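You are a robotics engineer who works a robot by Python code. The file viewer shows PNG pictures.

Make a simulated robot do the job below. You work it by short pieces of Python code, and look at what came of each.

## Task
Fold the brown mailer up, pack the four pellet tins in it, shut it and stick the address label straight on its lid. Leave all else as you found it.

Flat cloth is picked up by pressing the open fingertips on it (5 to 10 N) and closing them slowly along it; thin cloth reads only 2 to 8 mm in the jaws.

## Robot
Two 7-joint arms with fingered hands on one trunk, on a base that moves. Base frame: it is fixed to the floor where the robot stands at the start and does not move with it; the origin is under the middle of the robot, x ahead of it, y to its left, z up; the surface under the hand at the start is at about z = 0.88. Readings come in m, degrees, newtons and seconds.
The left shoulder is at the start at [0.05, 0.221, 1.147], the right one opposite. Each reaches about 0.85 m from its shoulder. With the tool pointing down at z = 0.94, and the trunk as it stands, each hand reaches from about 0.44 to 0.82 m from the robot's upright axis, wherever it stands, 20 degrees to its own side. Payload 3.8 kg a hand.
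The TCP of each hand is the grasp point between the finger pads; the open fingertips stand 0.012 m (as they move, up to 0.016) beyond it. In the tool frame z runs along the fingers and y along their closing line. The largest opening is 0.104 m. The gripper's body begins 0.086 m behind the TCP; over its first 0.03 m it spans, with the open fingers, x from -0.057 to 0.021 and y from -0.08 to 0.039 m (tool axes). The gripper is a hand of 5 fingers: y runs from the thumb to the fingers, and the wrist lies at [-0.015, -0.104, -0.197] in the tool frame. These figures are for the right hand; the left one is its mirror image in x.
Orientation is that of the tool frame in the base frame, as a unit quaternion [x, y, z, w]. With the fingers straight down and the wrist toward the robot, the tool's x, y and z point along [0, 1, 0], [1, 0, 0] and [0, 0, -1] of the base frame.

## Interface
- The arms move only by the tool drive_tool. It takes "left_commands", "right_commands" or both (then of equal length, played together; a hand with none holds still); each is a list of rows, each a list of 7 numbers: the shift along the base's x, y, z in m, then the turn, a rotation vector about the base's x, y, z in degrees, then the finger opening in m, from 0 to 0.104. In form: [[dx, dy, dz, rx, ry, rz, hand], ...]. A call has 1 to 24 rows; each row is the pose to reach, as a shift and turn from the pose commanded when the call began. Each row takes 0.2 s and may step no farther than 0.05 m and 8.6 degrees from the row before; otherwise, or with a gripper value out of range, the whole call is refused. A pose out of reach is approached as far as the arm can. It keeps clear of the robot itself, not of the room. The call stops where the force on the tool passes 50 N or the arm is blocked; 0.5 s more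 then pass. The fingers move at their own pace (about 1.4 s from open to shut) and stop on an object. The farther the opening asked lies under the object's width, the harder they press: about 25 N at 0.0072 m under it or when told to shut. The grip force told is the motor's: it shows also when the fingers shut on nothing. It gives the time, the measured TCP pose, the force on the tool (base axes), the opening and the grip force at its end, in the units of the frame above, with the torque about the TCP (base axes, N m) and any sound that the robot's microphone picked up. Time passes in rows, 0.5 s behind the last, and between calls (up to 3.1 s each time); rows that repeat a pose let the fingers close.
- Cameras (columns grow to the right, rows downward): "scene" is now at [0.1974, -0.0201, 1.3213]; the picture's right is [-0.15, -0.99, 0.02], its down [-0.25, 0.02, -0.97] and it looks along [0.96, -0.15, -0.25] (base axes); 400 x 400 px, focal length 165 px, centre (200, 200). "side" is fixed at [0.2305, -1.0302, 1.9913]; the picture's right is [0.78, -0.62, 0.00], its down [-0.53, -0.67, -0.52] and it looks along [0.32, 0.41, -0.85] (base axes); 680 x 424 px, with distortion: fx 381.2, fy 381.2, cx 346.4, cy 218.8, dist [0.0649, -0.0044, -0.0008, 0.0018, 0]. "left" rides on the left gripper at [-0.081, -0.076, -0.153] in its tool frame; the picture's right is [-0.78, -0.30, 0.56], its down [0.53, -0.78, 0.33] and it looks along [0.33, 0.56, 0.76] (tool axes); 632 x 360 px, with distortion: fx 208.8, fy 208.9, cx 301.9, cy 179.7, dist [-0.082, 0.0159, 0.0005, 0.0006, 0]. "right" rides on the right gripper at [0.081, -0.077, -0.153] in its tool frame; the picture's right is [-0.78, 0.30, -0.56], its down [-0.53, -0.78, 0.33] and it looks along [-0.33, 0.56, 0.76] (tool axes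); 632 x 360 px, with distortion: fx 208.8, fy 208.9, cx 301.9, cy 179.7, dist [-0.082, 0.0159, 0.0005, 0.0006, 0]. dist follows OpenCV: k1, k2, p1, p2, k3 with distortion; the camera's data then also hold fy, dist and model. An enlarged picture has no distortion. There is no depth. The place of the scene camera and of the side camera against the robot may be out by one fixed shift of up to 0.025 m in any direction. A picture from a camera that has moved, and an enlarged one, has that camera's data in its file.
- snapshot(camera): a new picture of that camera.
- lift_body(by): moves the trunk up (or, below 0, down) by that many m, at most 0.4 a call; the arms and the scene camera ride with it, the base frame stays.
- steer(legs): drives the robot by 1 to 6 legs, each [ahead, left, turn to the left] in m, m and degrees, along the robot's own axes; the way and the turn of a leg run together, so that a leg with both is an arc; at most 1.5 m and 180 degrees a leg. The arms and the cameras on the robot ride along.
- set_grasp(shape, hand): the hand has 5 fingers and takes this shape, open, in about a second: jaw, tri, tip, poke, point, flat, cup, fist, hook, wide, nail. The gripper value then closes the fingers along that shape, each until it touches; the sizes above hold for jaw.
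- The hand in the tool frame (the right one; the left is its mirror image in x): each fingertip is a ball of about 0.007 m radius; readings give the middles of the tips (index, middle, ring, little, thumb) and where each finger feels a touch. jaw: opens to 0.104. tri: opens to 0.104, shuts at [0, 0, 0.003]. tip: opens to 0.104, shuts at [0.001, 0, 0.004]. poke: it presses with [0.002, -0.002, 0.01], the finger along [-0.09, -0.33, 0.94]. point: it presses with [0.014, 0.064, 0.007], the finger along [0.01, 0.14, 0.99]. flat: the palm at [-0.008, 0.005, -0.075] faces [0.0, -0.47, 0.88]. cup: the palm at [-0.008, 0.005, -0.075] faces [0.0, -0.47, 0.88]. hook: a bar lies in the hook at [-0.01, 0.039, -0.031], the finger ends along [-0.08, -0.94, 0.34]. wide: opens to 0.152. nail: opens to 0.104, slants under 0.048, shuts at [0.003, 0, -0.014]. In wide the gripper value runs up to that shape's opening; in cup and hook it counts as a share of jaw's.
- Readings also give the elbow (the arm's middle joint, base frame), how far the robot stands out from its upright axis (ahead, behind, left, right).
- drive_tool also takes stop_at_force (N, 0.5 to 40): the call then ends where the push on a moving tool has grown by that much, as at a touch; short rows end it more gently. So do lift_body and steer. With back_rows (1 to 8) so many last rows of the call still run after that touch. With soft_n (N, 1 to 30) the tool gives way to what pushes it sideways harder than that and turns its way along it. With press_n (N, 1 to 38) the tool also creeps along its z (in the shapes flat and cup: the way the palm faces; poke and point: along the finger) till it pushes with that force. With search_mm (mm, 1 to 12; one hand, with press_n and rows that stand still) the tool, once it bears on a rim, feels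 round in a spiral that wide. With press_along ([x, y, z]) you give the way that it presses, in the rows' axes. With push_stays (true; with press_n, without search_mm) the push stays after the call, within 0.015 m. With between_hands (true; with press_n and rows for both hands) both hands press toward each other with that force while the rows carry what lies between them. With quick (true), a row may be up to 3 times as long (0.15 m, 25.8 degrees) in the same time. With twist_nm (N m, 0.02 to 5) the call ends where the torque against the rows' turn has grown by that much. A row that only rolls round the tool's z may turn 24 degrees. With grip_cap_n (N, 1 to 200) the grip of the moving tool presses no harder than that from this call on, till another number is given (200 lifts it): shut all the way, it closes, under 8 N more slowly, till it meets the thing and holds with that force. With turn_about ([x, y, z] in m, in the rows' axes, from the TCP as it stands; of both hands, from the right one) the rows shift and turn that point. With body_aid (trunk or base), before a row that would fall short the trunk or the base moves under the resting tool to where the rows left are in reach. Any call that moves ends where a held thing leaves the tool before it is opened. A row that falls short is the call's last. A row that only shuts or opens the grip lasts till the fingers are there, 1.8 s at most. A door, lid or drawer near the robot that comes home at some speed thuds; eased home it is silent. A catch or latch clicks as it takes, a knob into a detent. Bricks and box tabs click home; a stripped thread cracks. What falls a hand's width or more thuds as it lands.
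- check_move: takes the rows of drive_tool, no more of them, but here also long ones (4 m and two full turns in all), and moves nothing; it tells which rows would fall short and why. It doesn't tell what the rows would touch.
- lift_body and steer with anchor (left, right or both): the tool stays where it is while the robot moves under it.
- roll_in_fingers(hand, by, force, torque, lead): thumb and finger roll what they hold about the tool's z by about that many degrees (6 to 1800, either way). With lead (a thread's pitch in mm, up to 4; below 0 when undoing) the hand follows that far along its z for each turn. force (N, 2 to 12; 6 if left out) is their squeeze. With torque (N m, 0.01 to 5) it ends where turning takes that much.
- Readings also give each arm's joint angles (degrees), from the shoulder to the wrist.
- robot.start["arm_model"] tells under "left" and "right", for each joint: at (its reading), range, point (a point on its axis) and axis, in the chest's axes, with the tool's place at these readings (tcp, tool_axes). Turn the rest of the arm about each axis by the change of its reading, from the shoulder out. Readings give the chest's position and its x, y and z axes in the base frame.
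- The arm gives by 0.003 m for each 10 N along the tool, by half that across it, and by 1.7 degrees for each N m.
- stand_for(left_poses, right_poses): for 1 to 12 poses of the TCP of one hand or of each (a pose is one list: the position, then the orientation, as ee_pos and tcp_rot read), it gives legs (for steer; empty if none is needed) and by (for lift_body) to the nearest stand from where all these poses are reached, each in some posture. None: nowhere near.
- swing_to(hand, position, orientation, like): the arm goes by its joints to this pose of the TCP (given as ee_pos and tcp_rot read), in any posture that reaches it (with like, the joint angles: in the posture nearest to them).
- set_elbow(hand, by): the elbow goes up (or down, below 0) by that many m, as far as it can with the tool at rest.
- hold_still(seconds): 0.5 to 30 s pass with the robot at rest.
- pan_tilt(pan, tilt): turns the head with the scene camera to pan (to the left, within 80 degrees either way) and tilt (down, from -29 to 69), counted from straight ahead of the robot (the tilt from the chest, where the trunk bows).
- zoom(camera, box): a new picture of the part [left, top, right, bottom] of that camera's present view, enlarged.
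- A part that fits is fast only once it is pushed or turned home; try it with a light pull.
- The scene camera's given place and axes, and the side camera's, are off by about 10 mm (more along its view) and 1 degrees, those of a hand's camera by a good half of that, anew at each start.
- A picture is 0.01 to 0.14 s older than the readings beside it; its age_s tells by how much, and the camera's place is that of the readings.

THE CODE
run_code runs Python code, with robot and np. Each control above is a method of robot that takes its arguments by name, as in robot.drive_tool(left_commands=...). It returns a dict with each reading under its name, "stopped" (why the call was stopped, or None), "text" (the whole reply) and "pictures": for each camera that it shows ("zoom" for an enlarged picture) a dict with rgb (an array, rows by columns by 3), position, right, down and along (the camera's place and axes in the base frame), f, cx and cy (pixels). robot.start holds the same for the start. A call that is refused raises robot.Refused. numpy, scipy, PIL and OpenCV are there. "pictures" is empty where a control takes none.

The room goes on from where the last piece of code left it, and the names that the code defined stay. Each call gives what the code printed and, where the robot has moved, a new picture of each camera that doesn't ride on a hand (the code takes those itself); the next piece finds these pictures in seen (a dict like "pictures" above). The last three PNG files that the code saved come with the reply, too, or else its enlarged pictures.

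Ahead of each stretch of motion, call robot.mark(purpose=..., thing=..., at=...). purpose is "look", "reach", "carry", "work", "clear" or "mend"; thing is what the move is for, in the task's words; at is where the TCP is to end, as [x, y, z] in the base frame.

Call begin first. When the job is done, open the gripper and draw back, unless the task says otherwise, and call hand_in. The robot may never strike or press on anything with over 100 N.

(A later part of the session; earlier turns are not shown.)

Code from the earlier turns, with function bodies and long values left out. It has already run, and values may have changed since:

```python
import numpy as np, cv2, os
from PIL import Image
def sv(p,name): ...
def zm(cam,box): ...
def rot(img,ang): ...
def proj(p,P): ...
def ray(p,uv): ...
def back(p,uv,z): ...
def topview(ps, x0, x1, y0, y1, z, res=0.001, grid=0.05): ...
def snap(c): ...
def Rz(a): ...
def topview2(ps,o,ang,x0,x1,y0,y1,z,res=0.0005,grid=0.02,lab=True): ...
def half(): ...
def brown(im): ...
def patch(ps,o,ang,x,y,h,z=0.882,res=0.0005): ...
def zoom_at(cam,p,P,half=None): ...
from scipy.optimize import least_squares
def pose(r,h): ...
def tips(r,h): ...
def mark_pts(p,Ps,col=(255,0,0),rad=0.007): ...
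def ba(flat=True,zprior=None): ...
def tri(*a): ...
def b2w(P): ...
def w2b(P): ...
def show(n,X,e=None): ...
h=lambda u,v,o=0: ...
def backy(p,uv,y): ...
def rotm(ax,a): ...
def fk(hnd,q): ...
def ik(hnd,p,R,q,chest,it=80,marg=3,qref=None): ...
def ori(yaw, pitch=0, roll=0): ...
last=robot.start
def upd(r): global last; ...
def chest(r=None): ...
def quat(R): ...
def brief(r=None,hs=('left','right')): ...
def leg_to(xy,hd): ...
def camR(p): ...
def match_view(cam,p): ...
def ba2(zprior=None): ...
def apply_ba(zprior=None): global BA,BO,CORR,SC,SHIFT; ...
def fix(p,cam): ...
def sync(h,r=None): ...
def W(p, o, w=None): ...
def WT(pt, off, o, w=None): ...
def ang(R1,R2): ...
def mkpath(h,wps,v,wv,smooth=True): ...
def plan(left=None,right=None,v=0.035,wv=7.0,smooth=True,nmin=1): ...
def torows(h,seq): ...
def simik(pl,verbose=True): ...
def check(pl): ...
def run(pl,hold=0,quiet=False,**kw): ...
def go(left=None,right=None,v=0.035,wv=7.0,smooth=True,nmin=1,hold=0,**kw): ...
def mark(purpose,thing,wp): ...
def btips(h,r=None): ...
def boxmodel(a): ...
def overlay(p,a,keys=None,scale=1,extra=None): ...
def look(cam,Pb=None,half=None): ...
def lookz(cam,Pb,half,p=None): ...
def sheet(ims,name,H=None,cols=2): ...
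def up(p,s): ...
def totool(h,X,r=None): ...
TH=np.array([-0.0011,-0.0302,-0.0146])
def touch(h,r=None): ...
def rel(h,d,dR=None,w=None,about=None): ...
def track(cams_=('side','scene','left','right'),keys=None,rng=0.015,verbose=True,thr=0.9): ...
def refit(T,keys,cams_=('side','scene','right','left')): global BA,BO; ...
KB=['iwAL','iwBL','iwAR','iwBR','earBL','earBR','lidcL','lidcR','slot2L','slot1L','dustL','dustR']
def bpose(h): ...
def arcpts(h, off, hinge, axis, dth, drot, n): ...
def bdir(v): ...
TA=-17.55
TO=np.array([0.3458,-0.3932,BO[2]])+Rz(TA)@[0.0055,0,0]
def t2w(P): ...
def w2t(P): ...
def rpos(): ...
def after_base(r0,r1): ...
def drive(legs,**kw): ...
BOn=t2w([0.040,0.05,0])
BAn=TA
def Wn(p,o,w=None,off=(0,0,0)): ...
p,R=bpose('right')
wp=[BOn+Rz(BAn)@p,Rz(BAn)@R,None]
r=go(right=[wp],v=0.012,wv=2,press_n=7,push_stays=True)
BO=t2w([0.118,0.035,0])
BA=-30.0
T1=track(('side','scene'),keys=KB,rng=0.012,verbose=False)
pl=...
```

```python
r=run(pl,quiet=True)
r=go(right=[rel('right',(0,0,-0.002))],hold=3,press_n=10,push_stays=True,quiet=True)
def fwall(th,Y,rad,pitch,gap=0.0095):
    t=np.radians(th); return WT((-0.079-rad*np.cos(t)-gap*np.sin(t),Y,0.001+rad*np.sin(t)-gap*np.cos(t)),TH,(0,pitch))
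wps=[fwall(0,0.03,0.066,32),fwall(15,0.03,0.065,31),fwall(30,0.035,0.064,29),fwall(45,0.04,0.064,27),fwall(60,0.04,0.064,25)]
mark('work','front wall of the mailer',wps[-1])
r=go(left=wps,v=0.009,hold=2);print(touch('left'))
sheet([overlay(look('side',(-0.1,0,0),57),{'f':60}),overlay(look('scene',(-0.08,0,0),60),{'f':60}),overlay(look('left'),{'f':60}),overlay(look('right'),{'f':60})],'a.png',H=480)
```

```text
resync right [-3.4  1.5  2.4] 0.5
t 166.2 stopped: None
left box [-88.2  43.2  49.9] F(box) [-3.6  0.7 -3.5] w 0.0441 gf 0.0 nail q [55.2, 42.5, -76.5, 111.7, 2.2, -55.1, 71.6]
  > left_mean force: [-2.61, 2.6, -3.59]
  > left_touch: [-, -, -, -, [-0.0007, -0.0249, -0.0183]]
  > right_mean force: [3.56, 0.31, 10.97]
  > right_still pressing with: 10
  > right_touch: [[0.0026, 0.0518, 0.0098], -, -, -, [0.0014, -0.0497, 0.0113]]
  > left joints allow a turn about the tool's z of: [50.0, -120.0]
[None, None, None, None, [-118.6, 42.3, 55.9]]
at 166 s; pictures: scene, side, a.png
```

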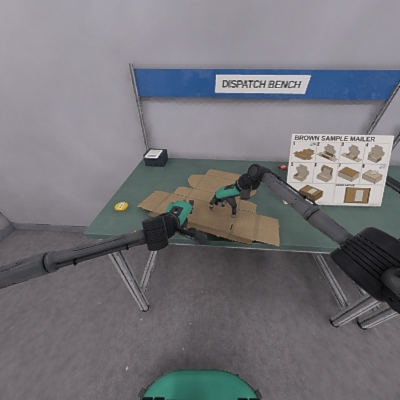

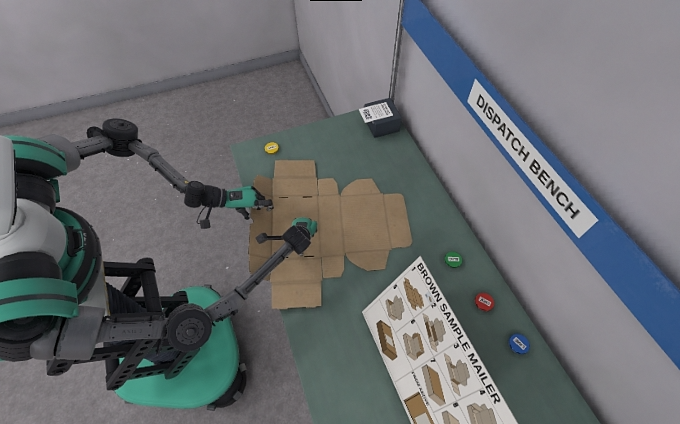

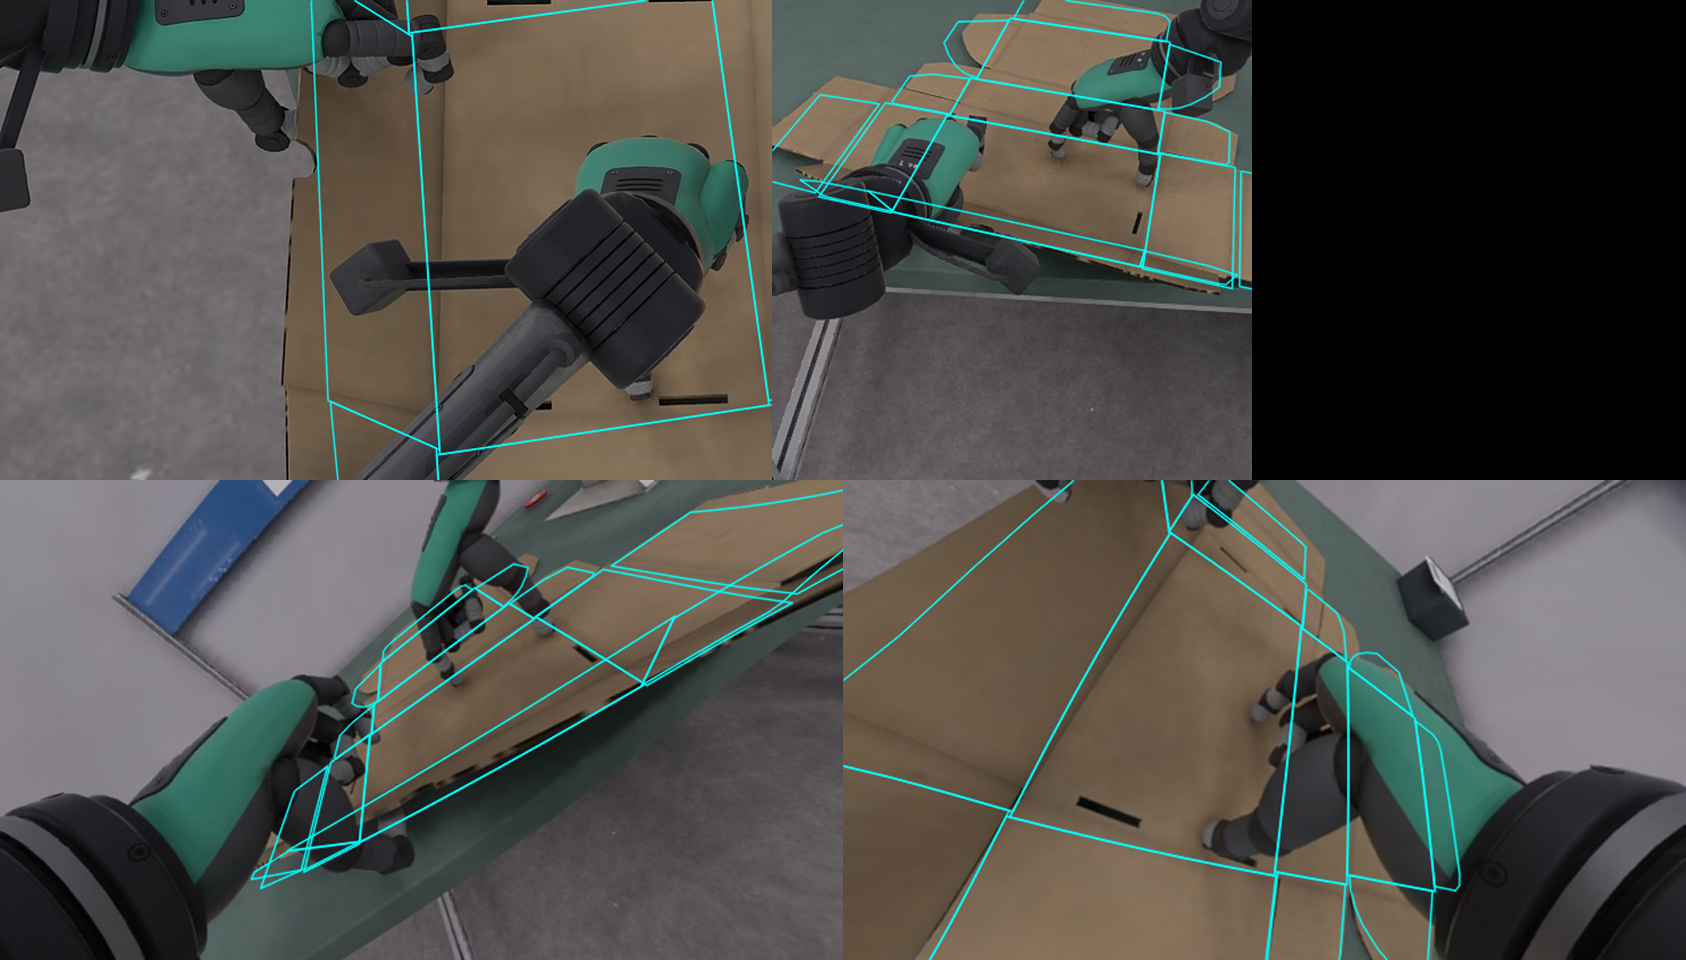

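```python
Pa=look('side',(-0.04,0.0,0),80);Pb_=look('scene',(-0.04,0.0,0),62);Pc=look('right');Pd=look('left')
Pc2=lookz('right',(-0.06,0.08,0.02),110)
sheet([Pa],'a.png',H=846);sheet([Pb_],'b.png',H=1000);sheet([Pc2],'c.png',H=714)
```

```text
at 166 s; pictures: a.png, b.png, c.png
```

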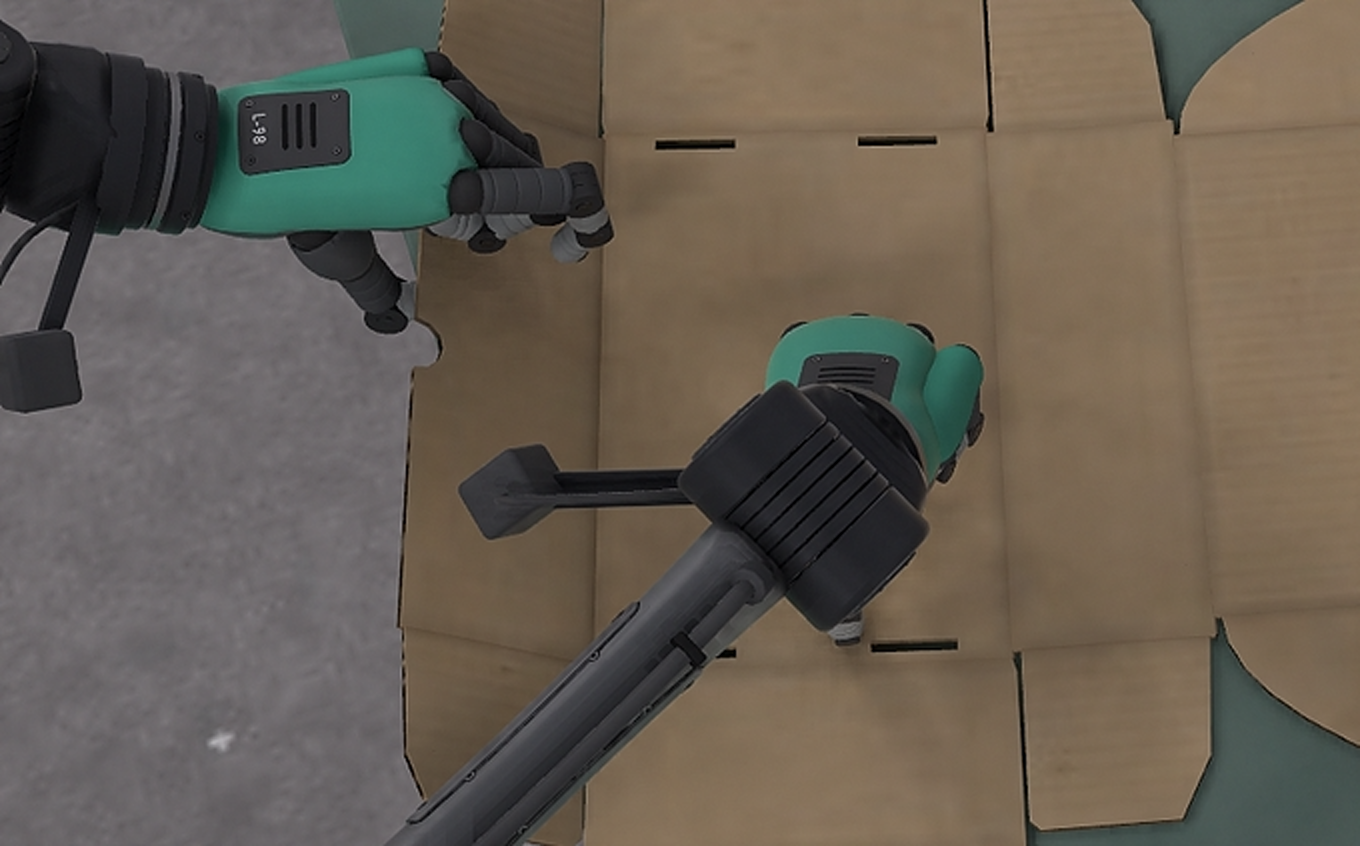

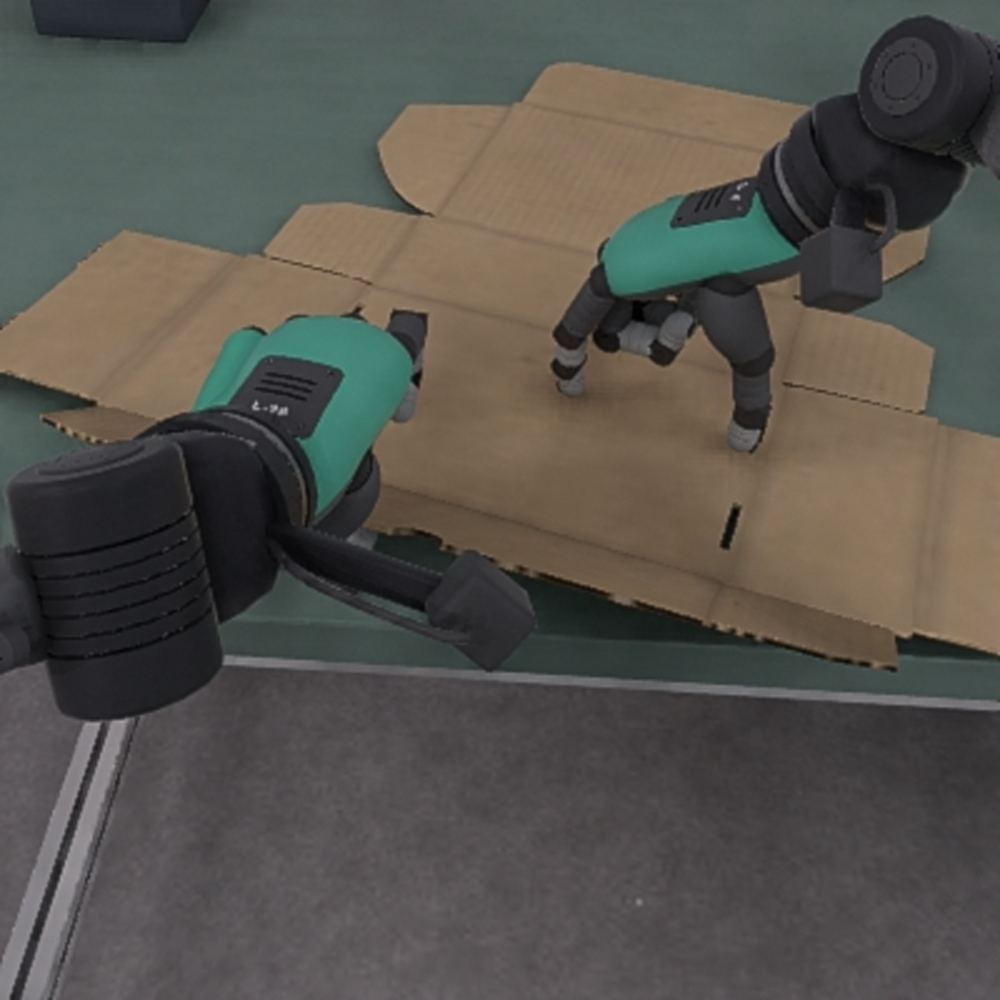

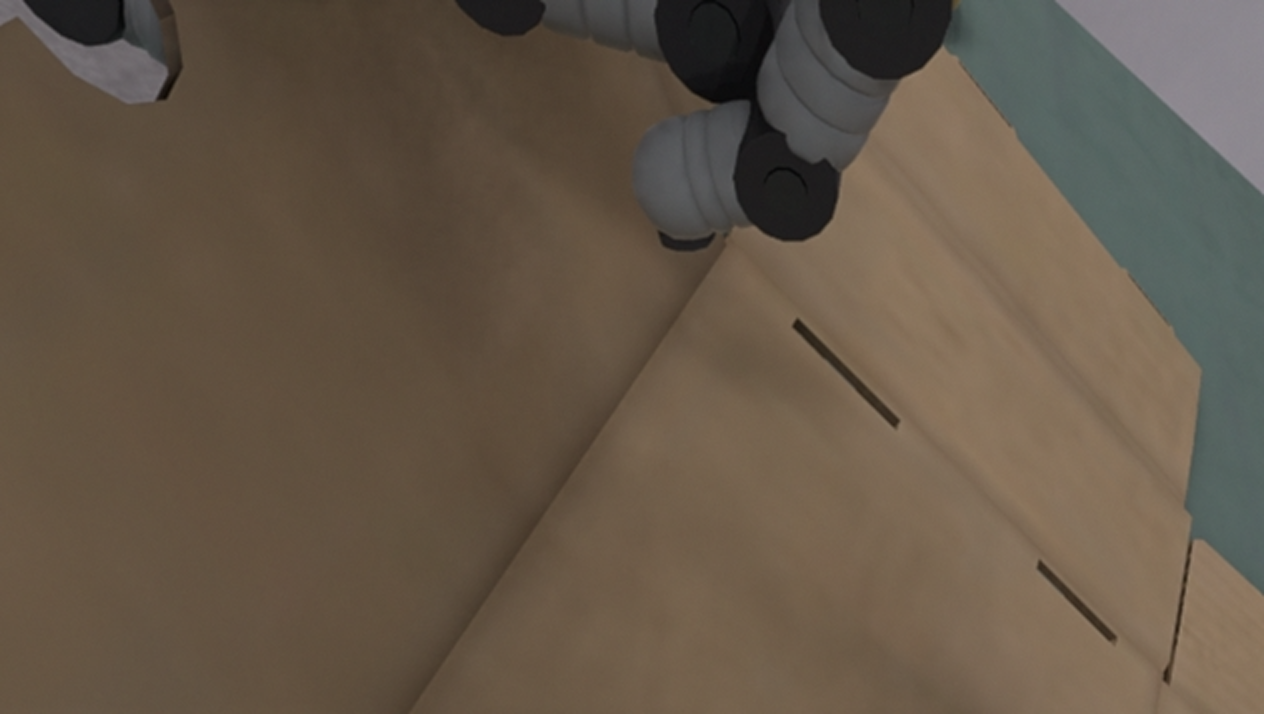

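```python
POLY={'base':[(-78,-121),(78,-121),(78,121),(-78,121)],'f':[(-78,-118.5),(-154.5,-118.5),(-154.5,118.5),(-78,118.5)],'b':[(78,-118.5),(155,-118.5),(155,118.5),(78,118.5)],
'l':[(155,-111),(308,-111),(308,111),(155,111)],'t':[(308,-106),(362,-106),(375,-99),(380,-86),(380,86),(375,99),(362,106),(308,106)]}
for sg,n in((1,'L'),(-1,'R')):
    m=lambda P:[(x,sg*y) for x,y in P]
    ear=[(80.5,118.5),(80.5,188),(85,192),(137.5,192),(149.5,167),(153,118.5)]
    POLY['ef'+n]=m([(-x,y) for x,y in ear]);POLY['eb'+n]=m(ear)
    POLY['d'+n]=m([(158,111),(160,122),(166,134),(176,146),(197,163),(222,178),(278,178),(302,111)])
    POLY['o'+n]=m([(-79.5,121),(-79.5,198.5),(79.5,198.5),(79.5,121)]);POLY['i'+n]=m([(-75.5,204.5),(-72.5,279.5),(72.5,279.5),(75.5,204.5)])
def frames(a):
    g=lambda k:np.radians(a.get(k,0)); s=SC/1000; T={}
    def H(px,py,ax,t):
        M=np.eye(4);R=rotm(np.array(ax,float),t);p=np.array([px*s,py*s,0.001]);M[:3,:3]=R;M[:3,3]=p-R@p;return M
    B=np.eye(4);B[:3,:3]=Rz(a.get('yaw',0))@rotm((0,1,0),g('pitch'))@rotm((1,0,0),g('roll'));B[:3,3]=np.array([a.get('x',0),a.get('y',0),a.get('z',0)])/1000
    T['base']=B;T['f']=B@H(-78,0,(0,1,0),g('f'));T['b']=B@H(78,0,(0,-1,0),g('b'));T['l']=T['b']@H(155,0,(0,-1,0),g('l'));T['t']=T['l']@H(308,0,(0,-1,0),g('t'))
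    for sg,n in((1,'L'),(-1,'R')):
        ax=(sg,0,0)
        T['ef'+n]=T['f']@H(0,sg*118.5,ax,g('ef'+n));T['eb'+n]=T['b']@H(0,sg*118.5,ax,g('eb'+n));T['d'+n]=T['l']@H(0,sg*111,ax,g('d'+n))
        T['o'+n]=B@H(0,sg*121,ax,g('o'+n)); rr=a.get('r'+n,a.get('i'+n,0)/2)
        T['r'+n]=T['o'+n]@H(0,sg*198.5,ax,np.radians(rr));T['i'+n]=T['r'+n]@H(0,sg*204.5,ax,np.radians(a.get('i'+n,0)-rr))
    return T
def mp(a,panel,x,y,dz=0,T=None):
    T=T or frames(a); return (T[panel]@np.array([x*SC/1000,y*SC/1000,0.001+dz/1000,1]))[:3]
def boxmodel(a):
    T=frames(a); return {k:np.array([mp(a,k,x,y,0,T) for x,y in P]) for k,P in POLY.items()}
def fitpts(a0,free,pts,prior={}):
    def mk(x): a=dict(a0);a.update(zip(free,x));return a
    def res(x):
        a=mk(x);T=frames(a);r=[]
        for p,uv,panel,mx,my in pts:
            X=b2w(mp(a,panel,mx,my,0,T));d=ray(p,uv);r+=list(np.cross(X-p['position'],d)*1000)
        for k in free: r.append((a[k]-a0.get(k,0))/prior.get(k,200))
        return np.array(r)
    s=least_squares(res,[a0.get(k,0)+0.01 for k in free],loss='soft_l1',f_scale=2);a=mk(s.x)
    print({k:round(float(a[k]),1) for k in free},'err',np.round(np.linalg.norm(s.fun[:3*len(pts)].reshape(-1,3),axis=1),1));return a
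def pk(p,s,L,off=(0,0)): return [(p,((u-off[0])/s,(v-off[1])/s),n,x,y) for u,v,n,x,y in L]
pts=pk(Pa,2,[(656,146,'base',-57,115),(735,144,'base',-25,115),(858,141,'base',25,115),(936,140,'base',57,115),(872,648,'base',25,-115),(957,645,'base',57,-115),(400,627,'f',-154.5,-118.5),(417,320,'f',-154.5,10),(413,367,'f',-154.5,-10),(1215,637,'b',155,-118.5),(1172,121,'b',155,118.5)])
pts+=pk(Pb_,2.5,[(726,547,'base',-57,-115),(737,506,'base',-25,-115),(896,668,'efR',-137.5,-192),(41,416,'efL',-137.5,192),(125,230,'iL',72.5,279.5),(408,104,'dL',278,178)])
pts+=pk(Pc2,2,[(797,322,'base',-57,115),(897,425,'base',-25,115),(1040,564,'base',25,115),(1113,639,'base',57,115)])
a=fitpts({'f':40},['x','y','z','yaw','pitch','roll','f','b','l'],pts)
Tf=frames(a)['f'];print('thumb in wall frame',np.linalg.inv(Tf)@np.r_[btips('left')[4],1],'hinge',mp(a,'f',-78,30))
print('R tips in base',[np.linalg.inv(frames(a)['base'])@np.r_[x,1] for x in btips('right')[[0,4]]])
```

```text
{'x': 11.5, 'y': 2.2, 'z': 10.6, 'yaw': -4.5, 'pitch': 5.4, 'roll': 0.5, 'f': 31.0, 'b': 4.8, 'l': 0.0} err [0.3 0.4 0.7 0.5 0.1 0.1 0.3 0.5 0.3 0.6 0.2 1.2 1.2 0.7 1.4 1.3 0.5 0.7 0.1 0.8 0.9]
thumb in wall frame [-0.1433  0.0305 -0.0078  1.    ] hinge [-0.0645  0.0387  0.0193]
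R tips in base [array([ 0.0229, -0.016 ,  0.0097,  1.    ]), array([ 0.0151, -0.1072,  0.0105,  1.    ])]
at 166 s; pictures: none, as the robot has not moved
```

```python
def adopt(a):
    global BO,BA
    BO=b2w([a.get('x',0)/1000,a.get('y',0)/1000,0]);BA+=a.get('yaw',0); a=dict(a);a['x']=a['y']=a['yaw']=0;return a
ST=adopt(a)
r=go(left=[rel('left',(0.002,0,-0.012))],right=[rel('right',(0,0,-0.006))],v=0.005,quiet=True)
r=go(right=[rel('right',(0,0,-0.001))],hold=4,press_n=28,push_stays=True);brief(hs=('left',));print(touch('left'),btips('left')[4],btips('right')[[0,4]])
a={'f':42}
sheet([overlay(look('side',(-0.1,0,0),57),a),overlay(look('scene',(-0.08,0,0),60),a),overlay(look('left'),a),overlay(look('right'),a)],'a.png',H=480)
```

```text
resync right [-0.7  0.6  5.1] 0.5
t 169.1 stopped: None
right box [ 17.6 -63.8  14.5] F(box) [ 0.9 -0.  27.9] w 0.0772 gf 1.8 nail q [61.6, 18.7, -50.0, 53.3, 75.8, -65.0, -47.4]
  > left_mean force: [0.34, 1.47, -4.8]
  > left_touch: [-, -, -, -, [-0.0006, -0.0253, -0.0168]]
  > right_mean force: [0.99, -0.39, 26.36]
  > right_still pressing with: 28
  > right_touch: [[0.0021, 0.0502, 0.0116], -, -, -, [0.0027, -0.0521, 0.011]]
  > right joints allow a turn about the tool's z of: [140.0, -20.0]
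t 169.1 stopped: None
left box [-101.8   30.5   40.5] F(box) [-0.8  0.5 -5.6] w 0.045 gf 0.0 nail q [54.0, 41.7, -76.7, 110.1, 0.4, -54.1, 72.4]
  > left_mean force: [0.34, 1.47, -4.8]
  > left_touch: [-, -, -, -, [-0.0006, -0.0253, -0.0168]]
  > right_mean force: [0.99, -0.39, 26.36]
  > right_still pressing with: 28
  > right_touch: [[0.0021, 0.0502, 0.0116], -, -, -, [0.0027, -0.0521, 0.011]]
  > right joints allow a turn about the tool's z of: [140.0, -20.0]
[None, None, None, None, [-131.7, 27.3, 44.8]] [-0.1365  0.0272  0.0409] [[ 0.0221 -0.0184  0.0102]
 [ 0.0153 -0.1104  0.0111]]
at 169 s; pictures: scene, side, a.png
```

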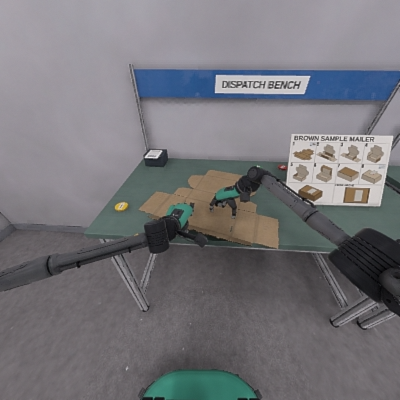

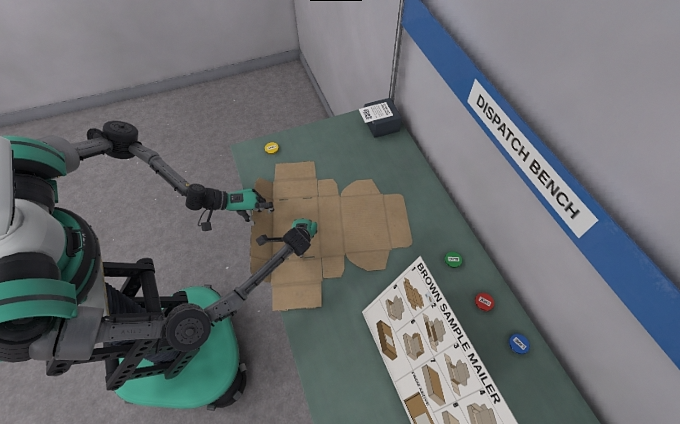

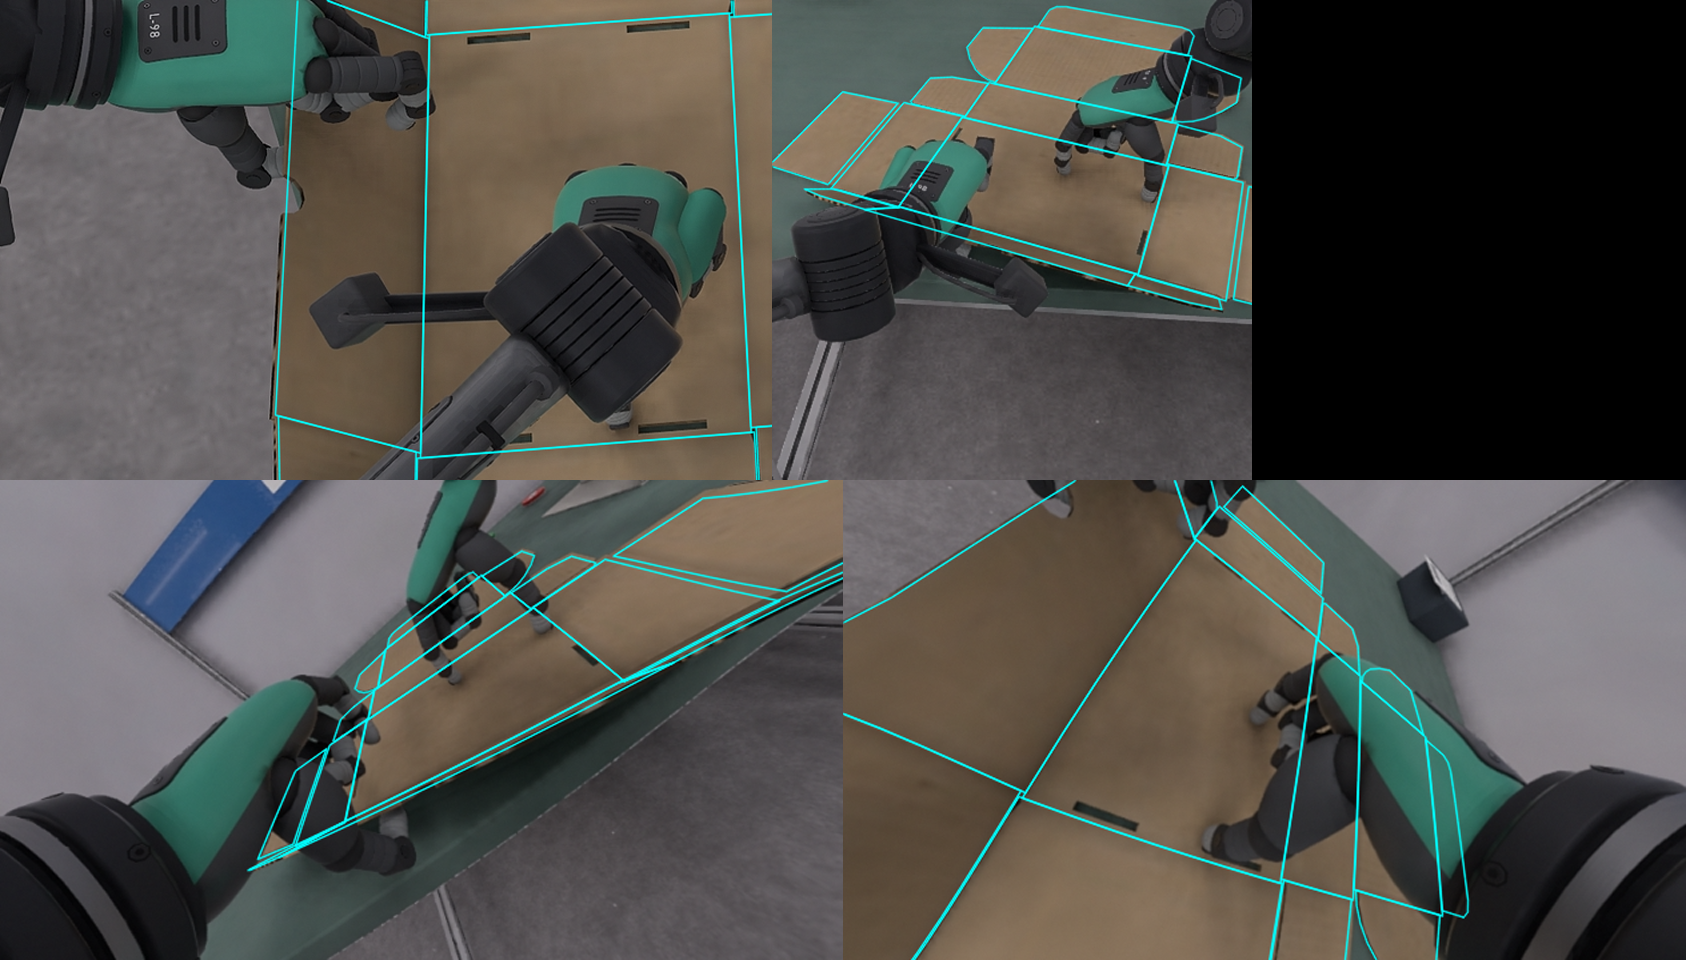

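```python
def fwall(th,Y,rad,pitch,yaw=0,gap=0.0088):
    t=np.radians(th); return WT((-0.079-rad*np.cos(t)-gap*np.sin(t),Y,0.001+rad*np.sin(t)-gap*np.cos(t)),TH,(yaw,pitch))
wps=[fwall(th,0.028,rad,pi,yw) for th,rad,pi,yw in [(52,0.068,24,5),(65,0.067,23,6),(80,0.066,21,8),(95,0.066,19,10),(108,0.066,17,11),(120,0.066,15,12)]]
mark('work','front wall of the mailer',wps[-1])
pl=plan(left=wps,v=0.006);simik(pl)
r=run(pl,hold=2,stop_at_force=9);print(touch('left'),btips('left')[4])
a={'f':120}
sheet([overlay(look('side',(-0.05,0,0),70),a),overlay(look('scene',(-0.05,0,0),60),a),overlay(look('left'),a),overlay(look('right'),a)],'a.png',H=480)
```

```text
left 15 rows; worst 0.0002 q end [ 65.  26. -75.  88.  20. -60.  62.] elbow [-0.45  0.2   0.23] wrist [-0.17  0.02  0.22]
t 173.1 stopped: None
left box [-25.   35.1  60.7] F(box) [-3.7 -0.2  0.6] w 0.0447 gf 0.1 nail q [64.8, 26.5, -74.3, 89.3, 19.9, -61.1, 62.5]
  > left_mean force: [-2.96, 2.16, 0.31]
  > left_touch: [-, -, -, -, [-0.0078, -0.0257, -0.0075]]
  > right_mean force: [0.96, -1.27, 26.25]
  > right_still pressing with: 28
  > right_touch: [[0.0015, 0.0515, 0.0107], -, -, -, [0.0018, -0.0526, 0.0099]]
  > left joints allow a turn about the tool's z of: [110.0, -100.0]
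[None, None, None, None, [-49.5, 21.8, 61.1]] [-0.0567  0.0272  0.0667]
at 173 s; pictures: scene, side, a.png
```

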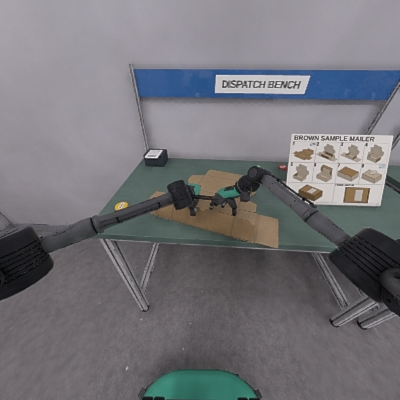

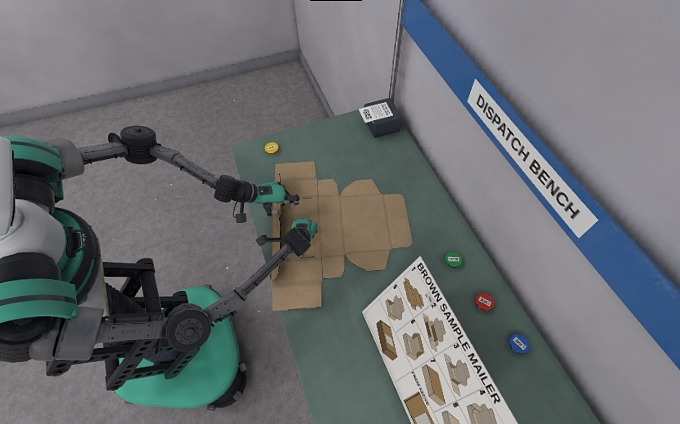

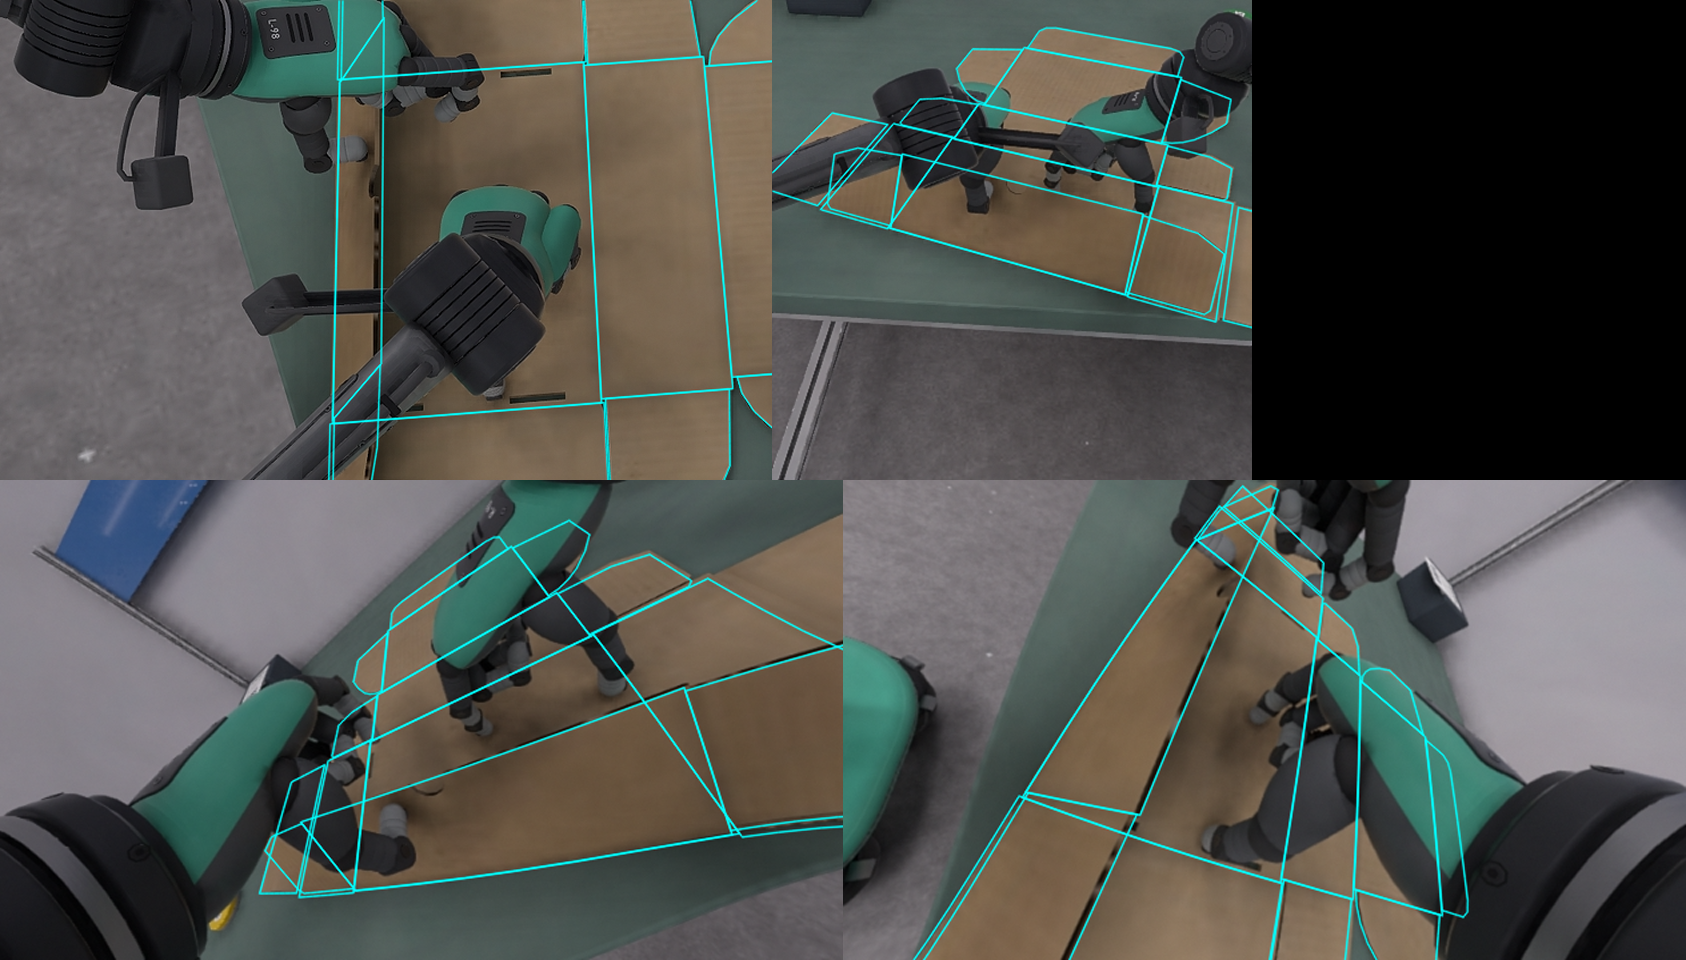

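```python
wps=[fwall(th,0.028,rad,pi,yw) for th,rad,pi,yw in [(105,0.066,15,9),(90,0.066,15,6),(72,0.066,15,3)]]
mark('work','front wall of the mailer',wps[-1])
r=go(left=wps,v=0.009,hold=1);print(touch('left'),btips('left')[4])
a={'f':85}
Ps=look('side',(-0.05,0,0),70);Pr=look('right')
sheet([overlay(Ps,a),overlay(look('scene',(-0.05,0,0),60),a),overlay(look('left'),a),overlay(Pr,a)],'a.png',H=480)
```

```text
t 176.0 stopped: None
left box [-76.4  30.2  55.9] F(box) [-0.9  0.1 -0.2] w 0.0448 gf 0.0 nail q [62.6, 36.8, -75.5, 102.3, 23.2, -56.6, 58.4]
  > left_touch: [-, -, -, -, [-0.0017, -0.024, -0.0137]]
  > right_still pressing with: 28
  > right_touch: [[0.0011, 0.051, 0.0111], -, -, -, [0.0017, -0.0519, 0.0105]]
  > left joints allow a turn about the tool's z of: [180.0, -150.0]
[None, None, None, None, [-103.0, 27.0, 63.0]] [-0.1101  0.0274  0.0627]
at 176 s; pictures: scene, side, a.png
```

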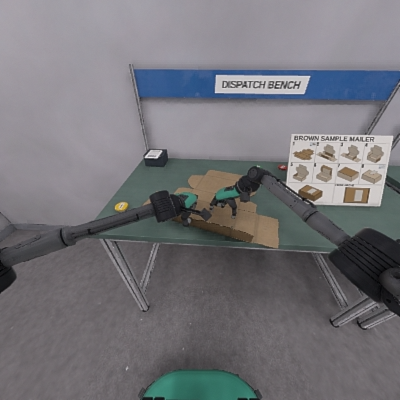

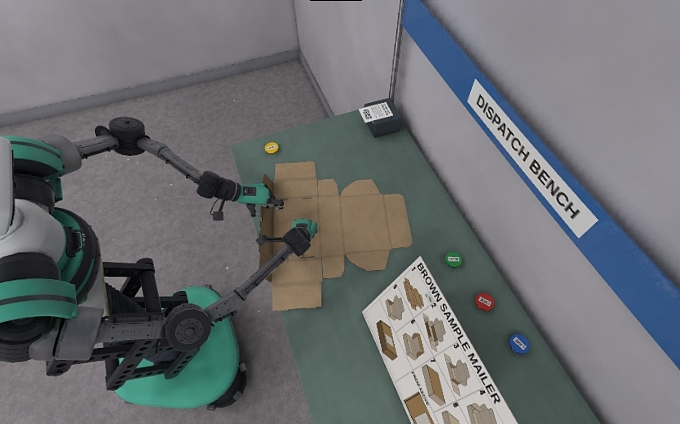

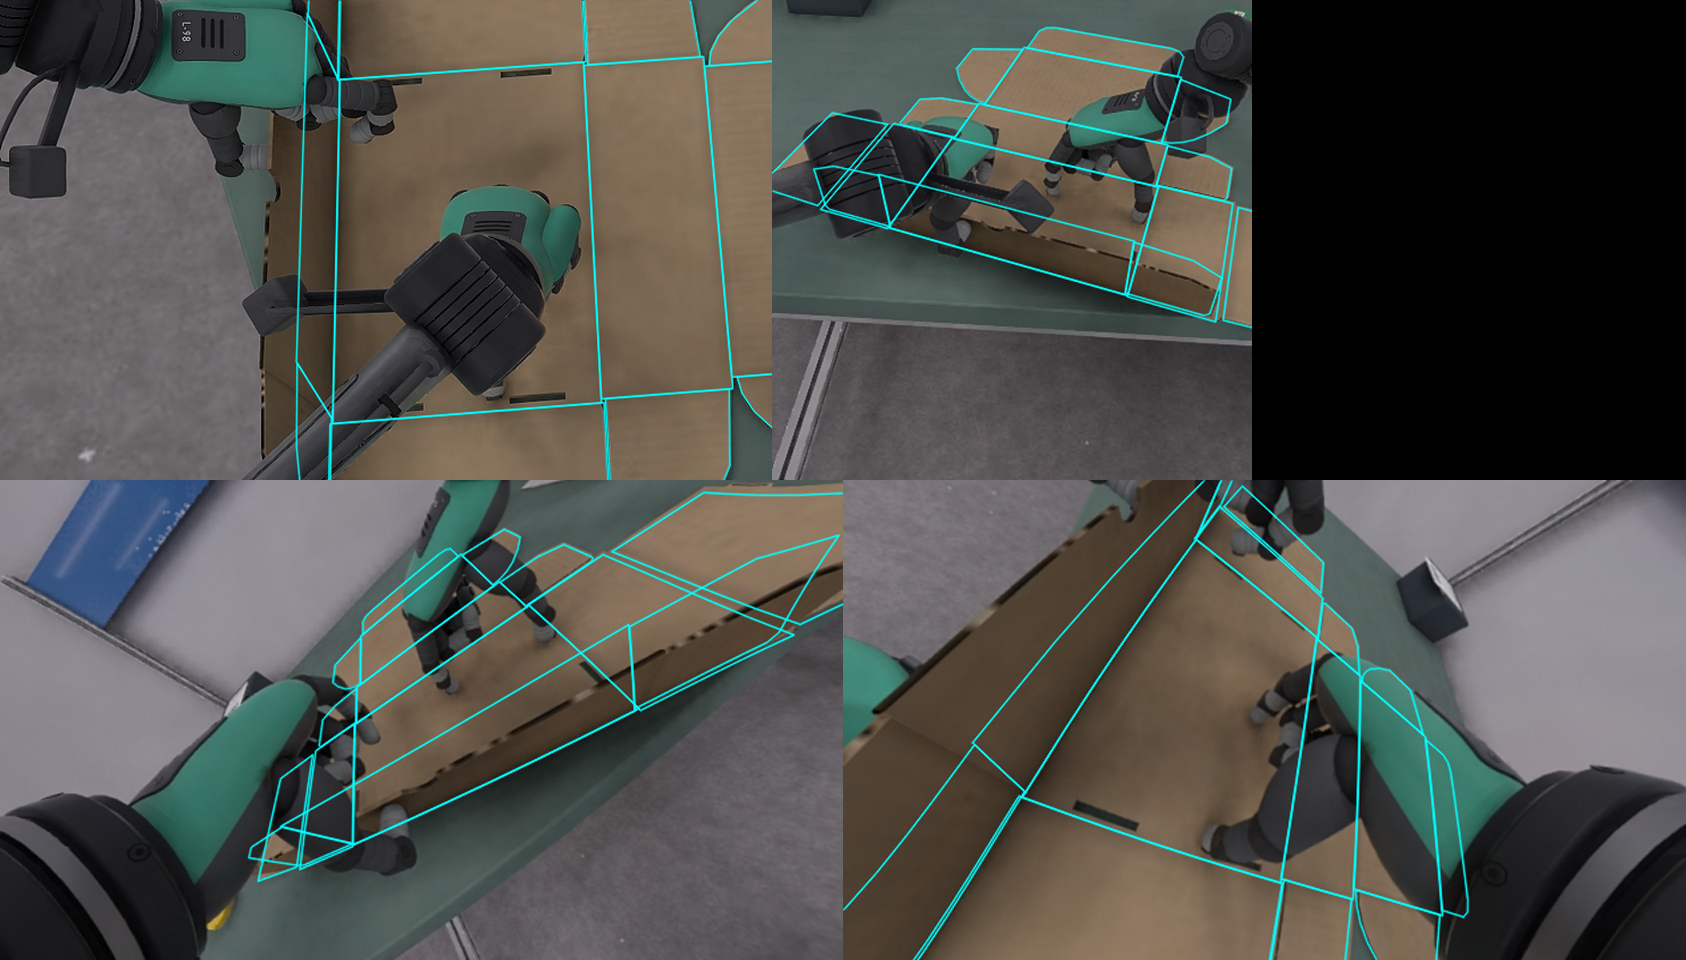

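```python
wps=[fwall(th,Y,rad,pi,yw,gap) for th,Y,rad,pi,yw,gap in [(72,0.042,0.066,15,5,0.0088),(95,0.045,0.066,15,8,0.0088),(120,0.046,0.066,14,10,0.0095),(138,0.046,0.066,12,10,0.01),(155,0.046,0.066,10,10,0.01)]]
mark('work','front wall of the mailer',wps[-1])
pl=plan(left=wps,v=0.007);simik(pl)
r=run(pl,hold=2,stop_at_force=9);print(touch('left'),btips('left')[4])
a={'f':155}
sheet([overlay(look('side',(-0.05,0,0),70),a),overlay(look('scene',(-0.05,0,0),60),a),overlay(look('left'),a),overlay(look('right'),a)],'a.png',H=480)
```

```text
left 16 rows; worst 0.0002 q end [ 67.  21. -75.  72.  30. -53.  52.] elbow [-0.43  0.18  0.23] wrist [-0.13  0.04  0.2 ]
  resync left [-11.8   0.8  20.3] 1.6
t 180.7 stopped: stopped in row 15 (left hand): the force on the tool changed by as much as was asked; the commanded pose now lies on the row's line, as far along as the tool got
left box [-3.6 53.4 49.1] F(box) [-6.1  0.7  3.4] w 0.0454 gf 0.1 nail q [66.8, 23.6, -74.2, 78.7, 28.0, -55.7, 54.1]
  > left_touch: [-, -, -, -, [0.0023, -0.0259, -0.0072]]
  > right_still pressing with: 28
  > right_touch: [[0.0027, 0.0513, 0.0108], -, -, -, [0.0018, -0.0517, 0.0102]]
  > left joints allow a turn about the tool's z of: [80.0, -80.0]
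  > stopped in row 15 (left hand): the force on the tool changed by as much as was asked; the commanded pose now lies on the row's line, as far along as the tool got
[None, None, None, None, [-30.4, 50.9, 51.0]] [-0.0363  0.0466  0.0579]
at 181 s; pictures: scene, side, a.png
```

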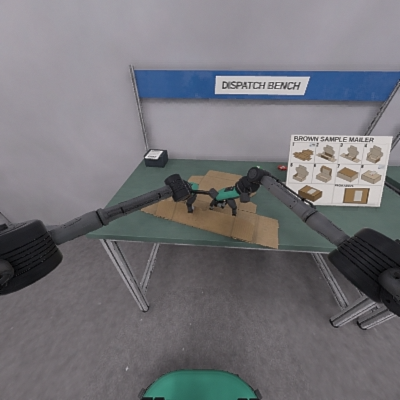

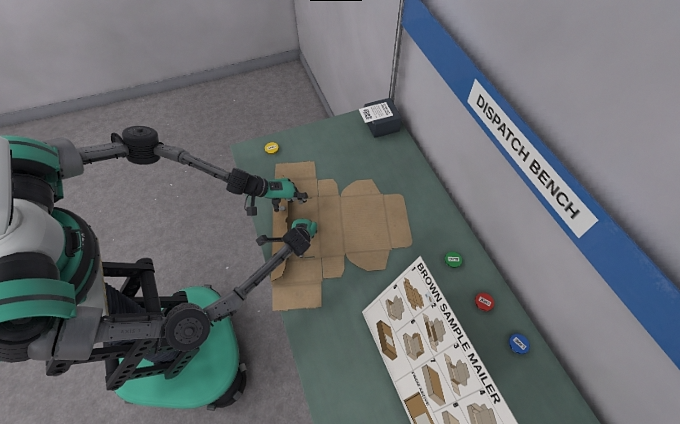

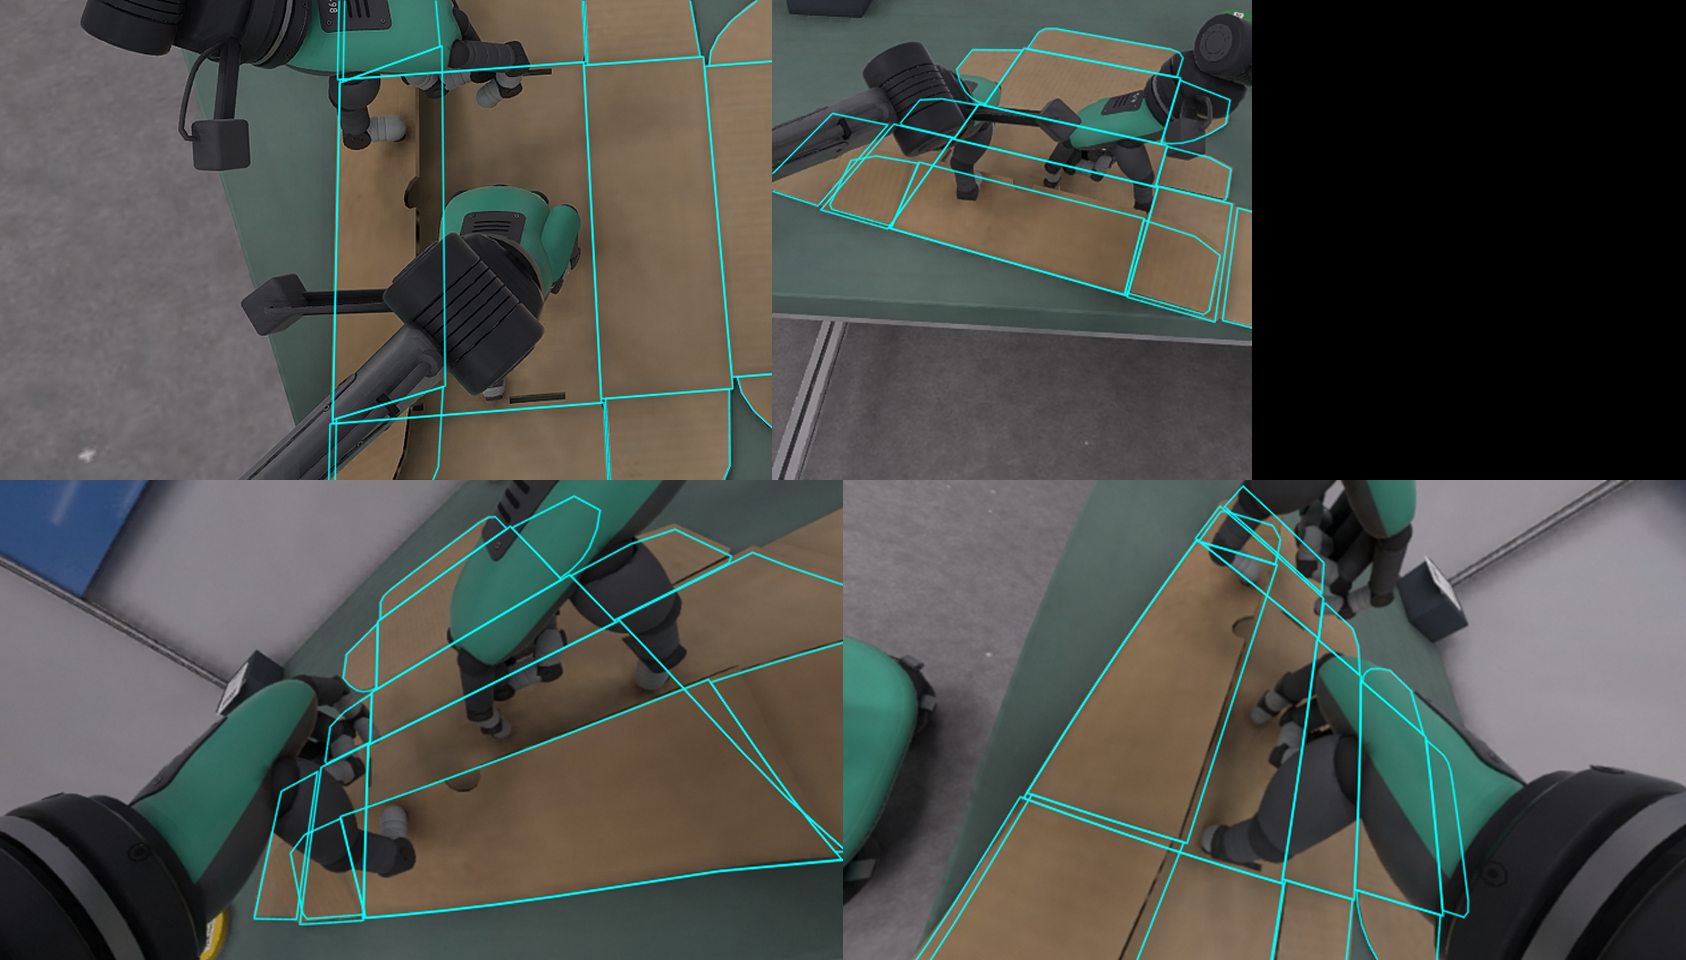

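```python
r=upd(robot.hold_still(seconds=4));print(r['text'].split('mean force')[1][:30] if 'mean force' in r['text'] else r['left_wrist_force'])
wps=[fwall(th,0.046,rad,pi,yw) for th,rad,pi,yw in [(120,0.067,13,9),(105,0.067,14,7),(90,0.067,15,4),(75,0.067,15,2),(62,0.068,15,0)]]
mark('work','front wall of the mailer',wps[-1])
r=go(left=wps,v=0.011,hold=1);print(touch('left'),btips('left')[4])
a={'f':75}
Ps=look('side',(-0.05,0,0),70);Pr=look('right')
sheet([overlay(Ps,a),overlay(look('scene',(-0.05,0,0),60),a),overlay(look('left'),a),overlay(Pr,a)],'a.png',H=480)
```

```text
: [-3.44, 3.68, 3.08]
left_tor
  resync left [-1.6 -2.7 -5.4] 0.3
t 186.8 stopped: None
left box [-87.4  44.4  45.2] F(box) [ 0.7 -0.9  0.6] w 0.0449 gf 0.0 nail q [61.1, 40.5, -75.7, 103.2, 24.3, -51.6, 55.0]
  > left_touch: [-, -, [0.0258, -0.0079, -0.0343], -, -]
  > right_still pressing with: 28
  > right_touch: [[0.0019, 0.051, 0.0114], -, -, -, [0.0017, -0.0516, 0.0098]]
  > left joints allow a turn about the tool's z of: [190.0, -150.0]
[None, None, [-104.0, 70.0, 76.4], None, None] [-0.1215  0.0435  0.0514]
at 187 s; pictures: scene, side, a.png
```

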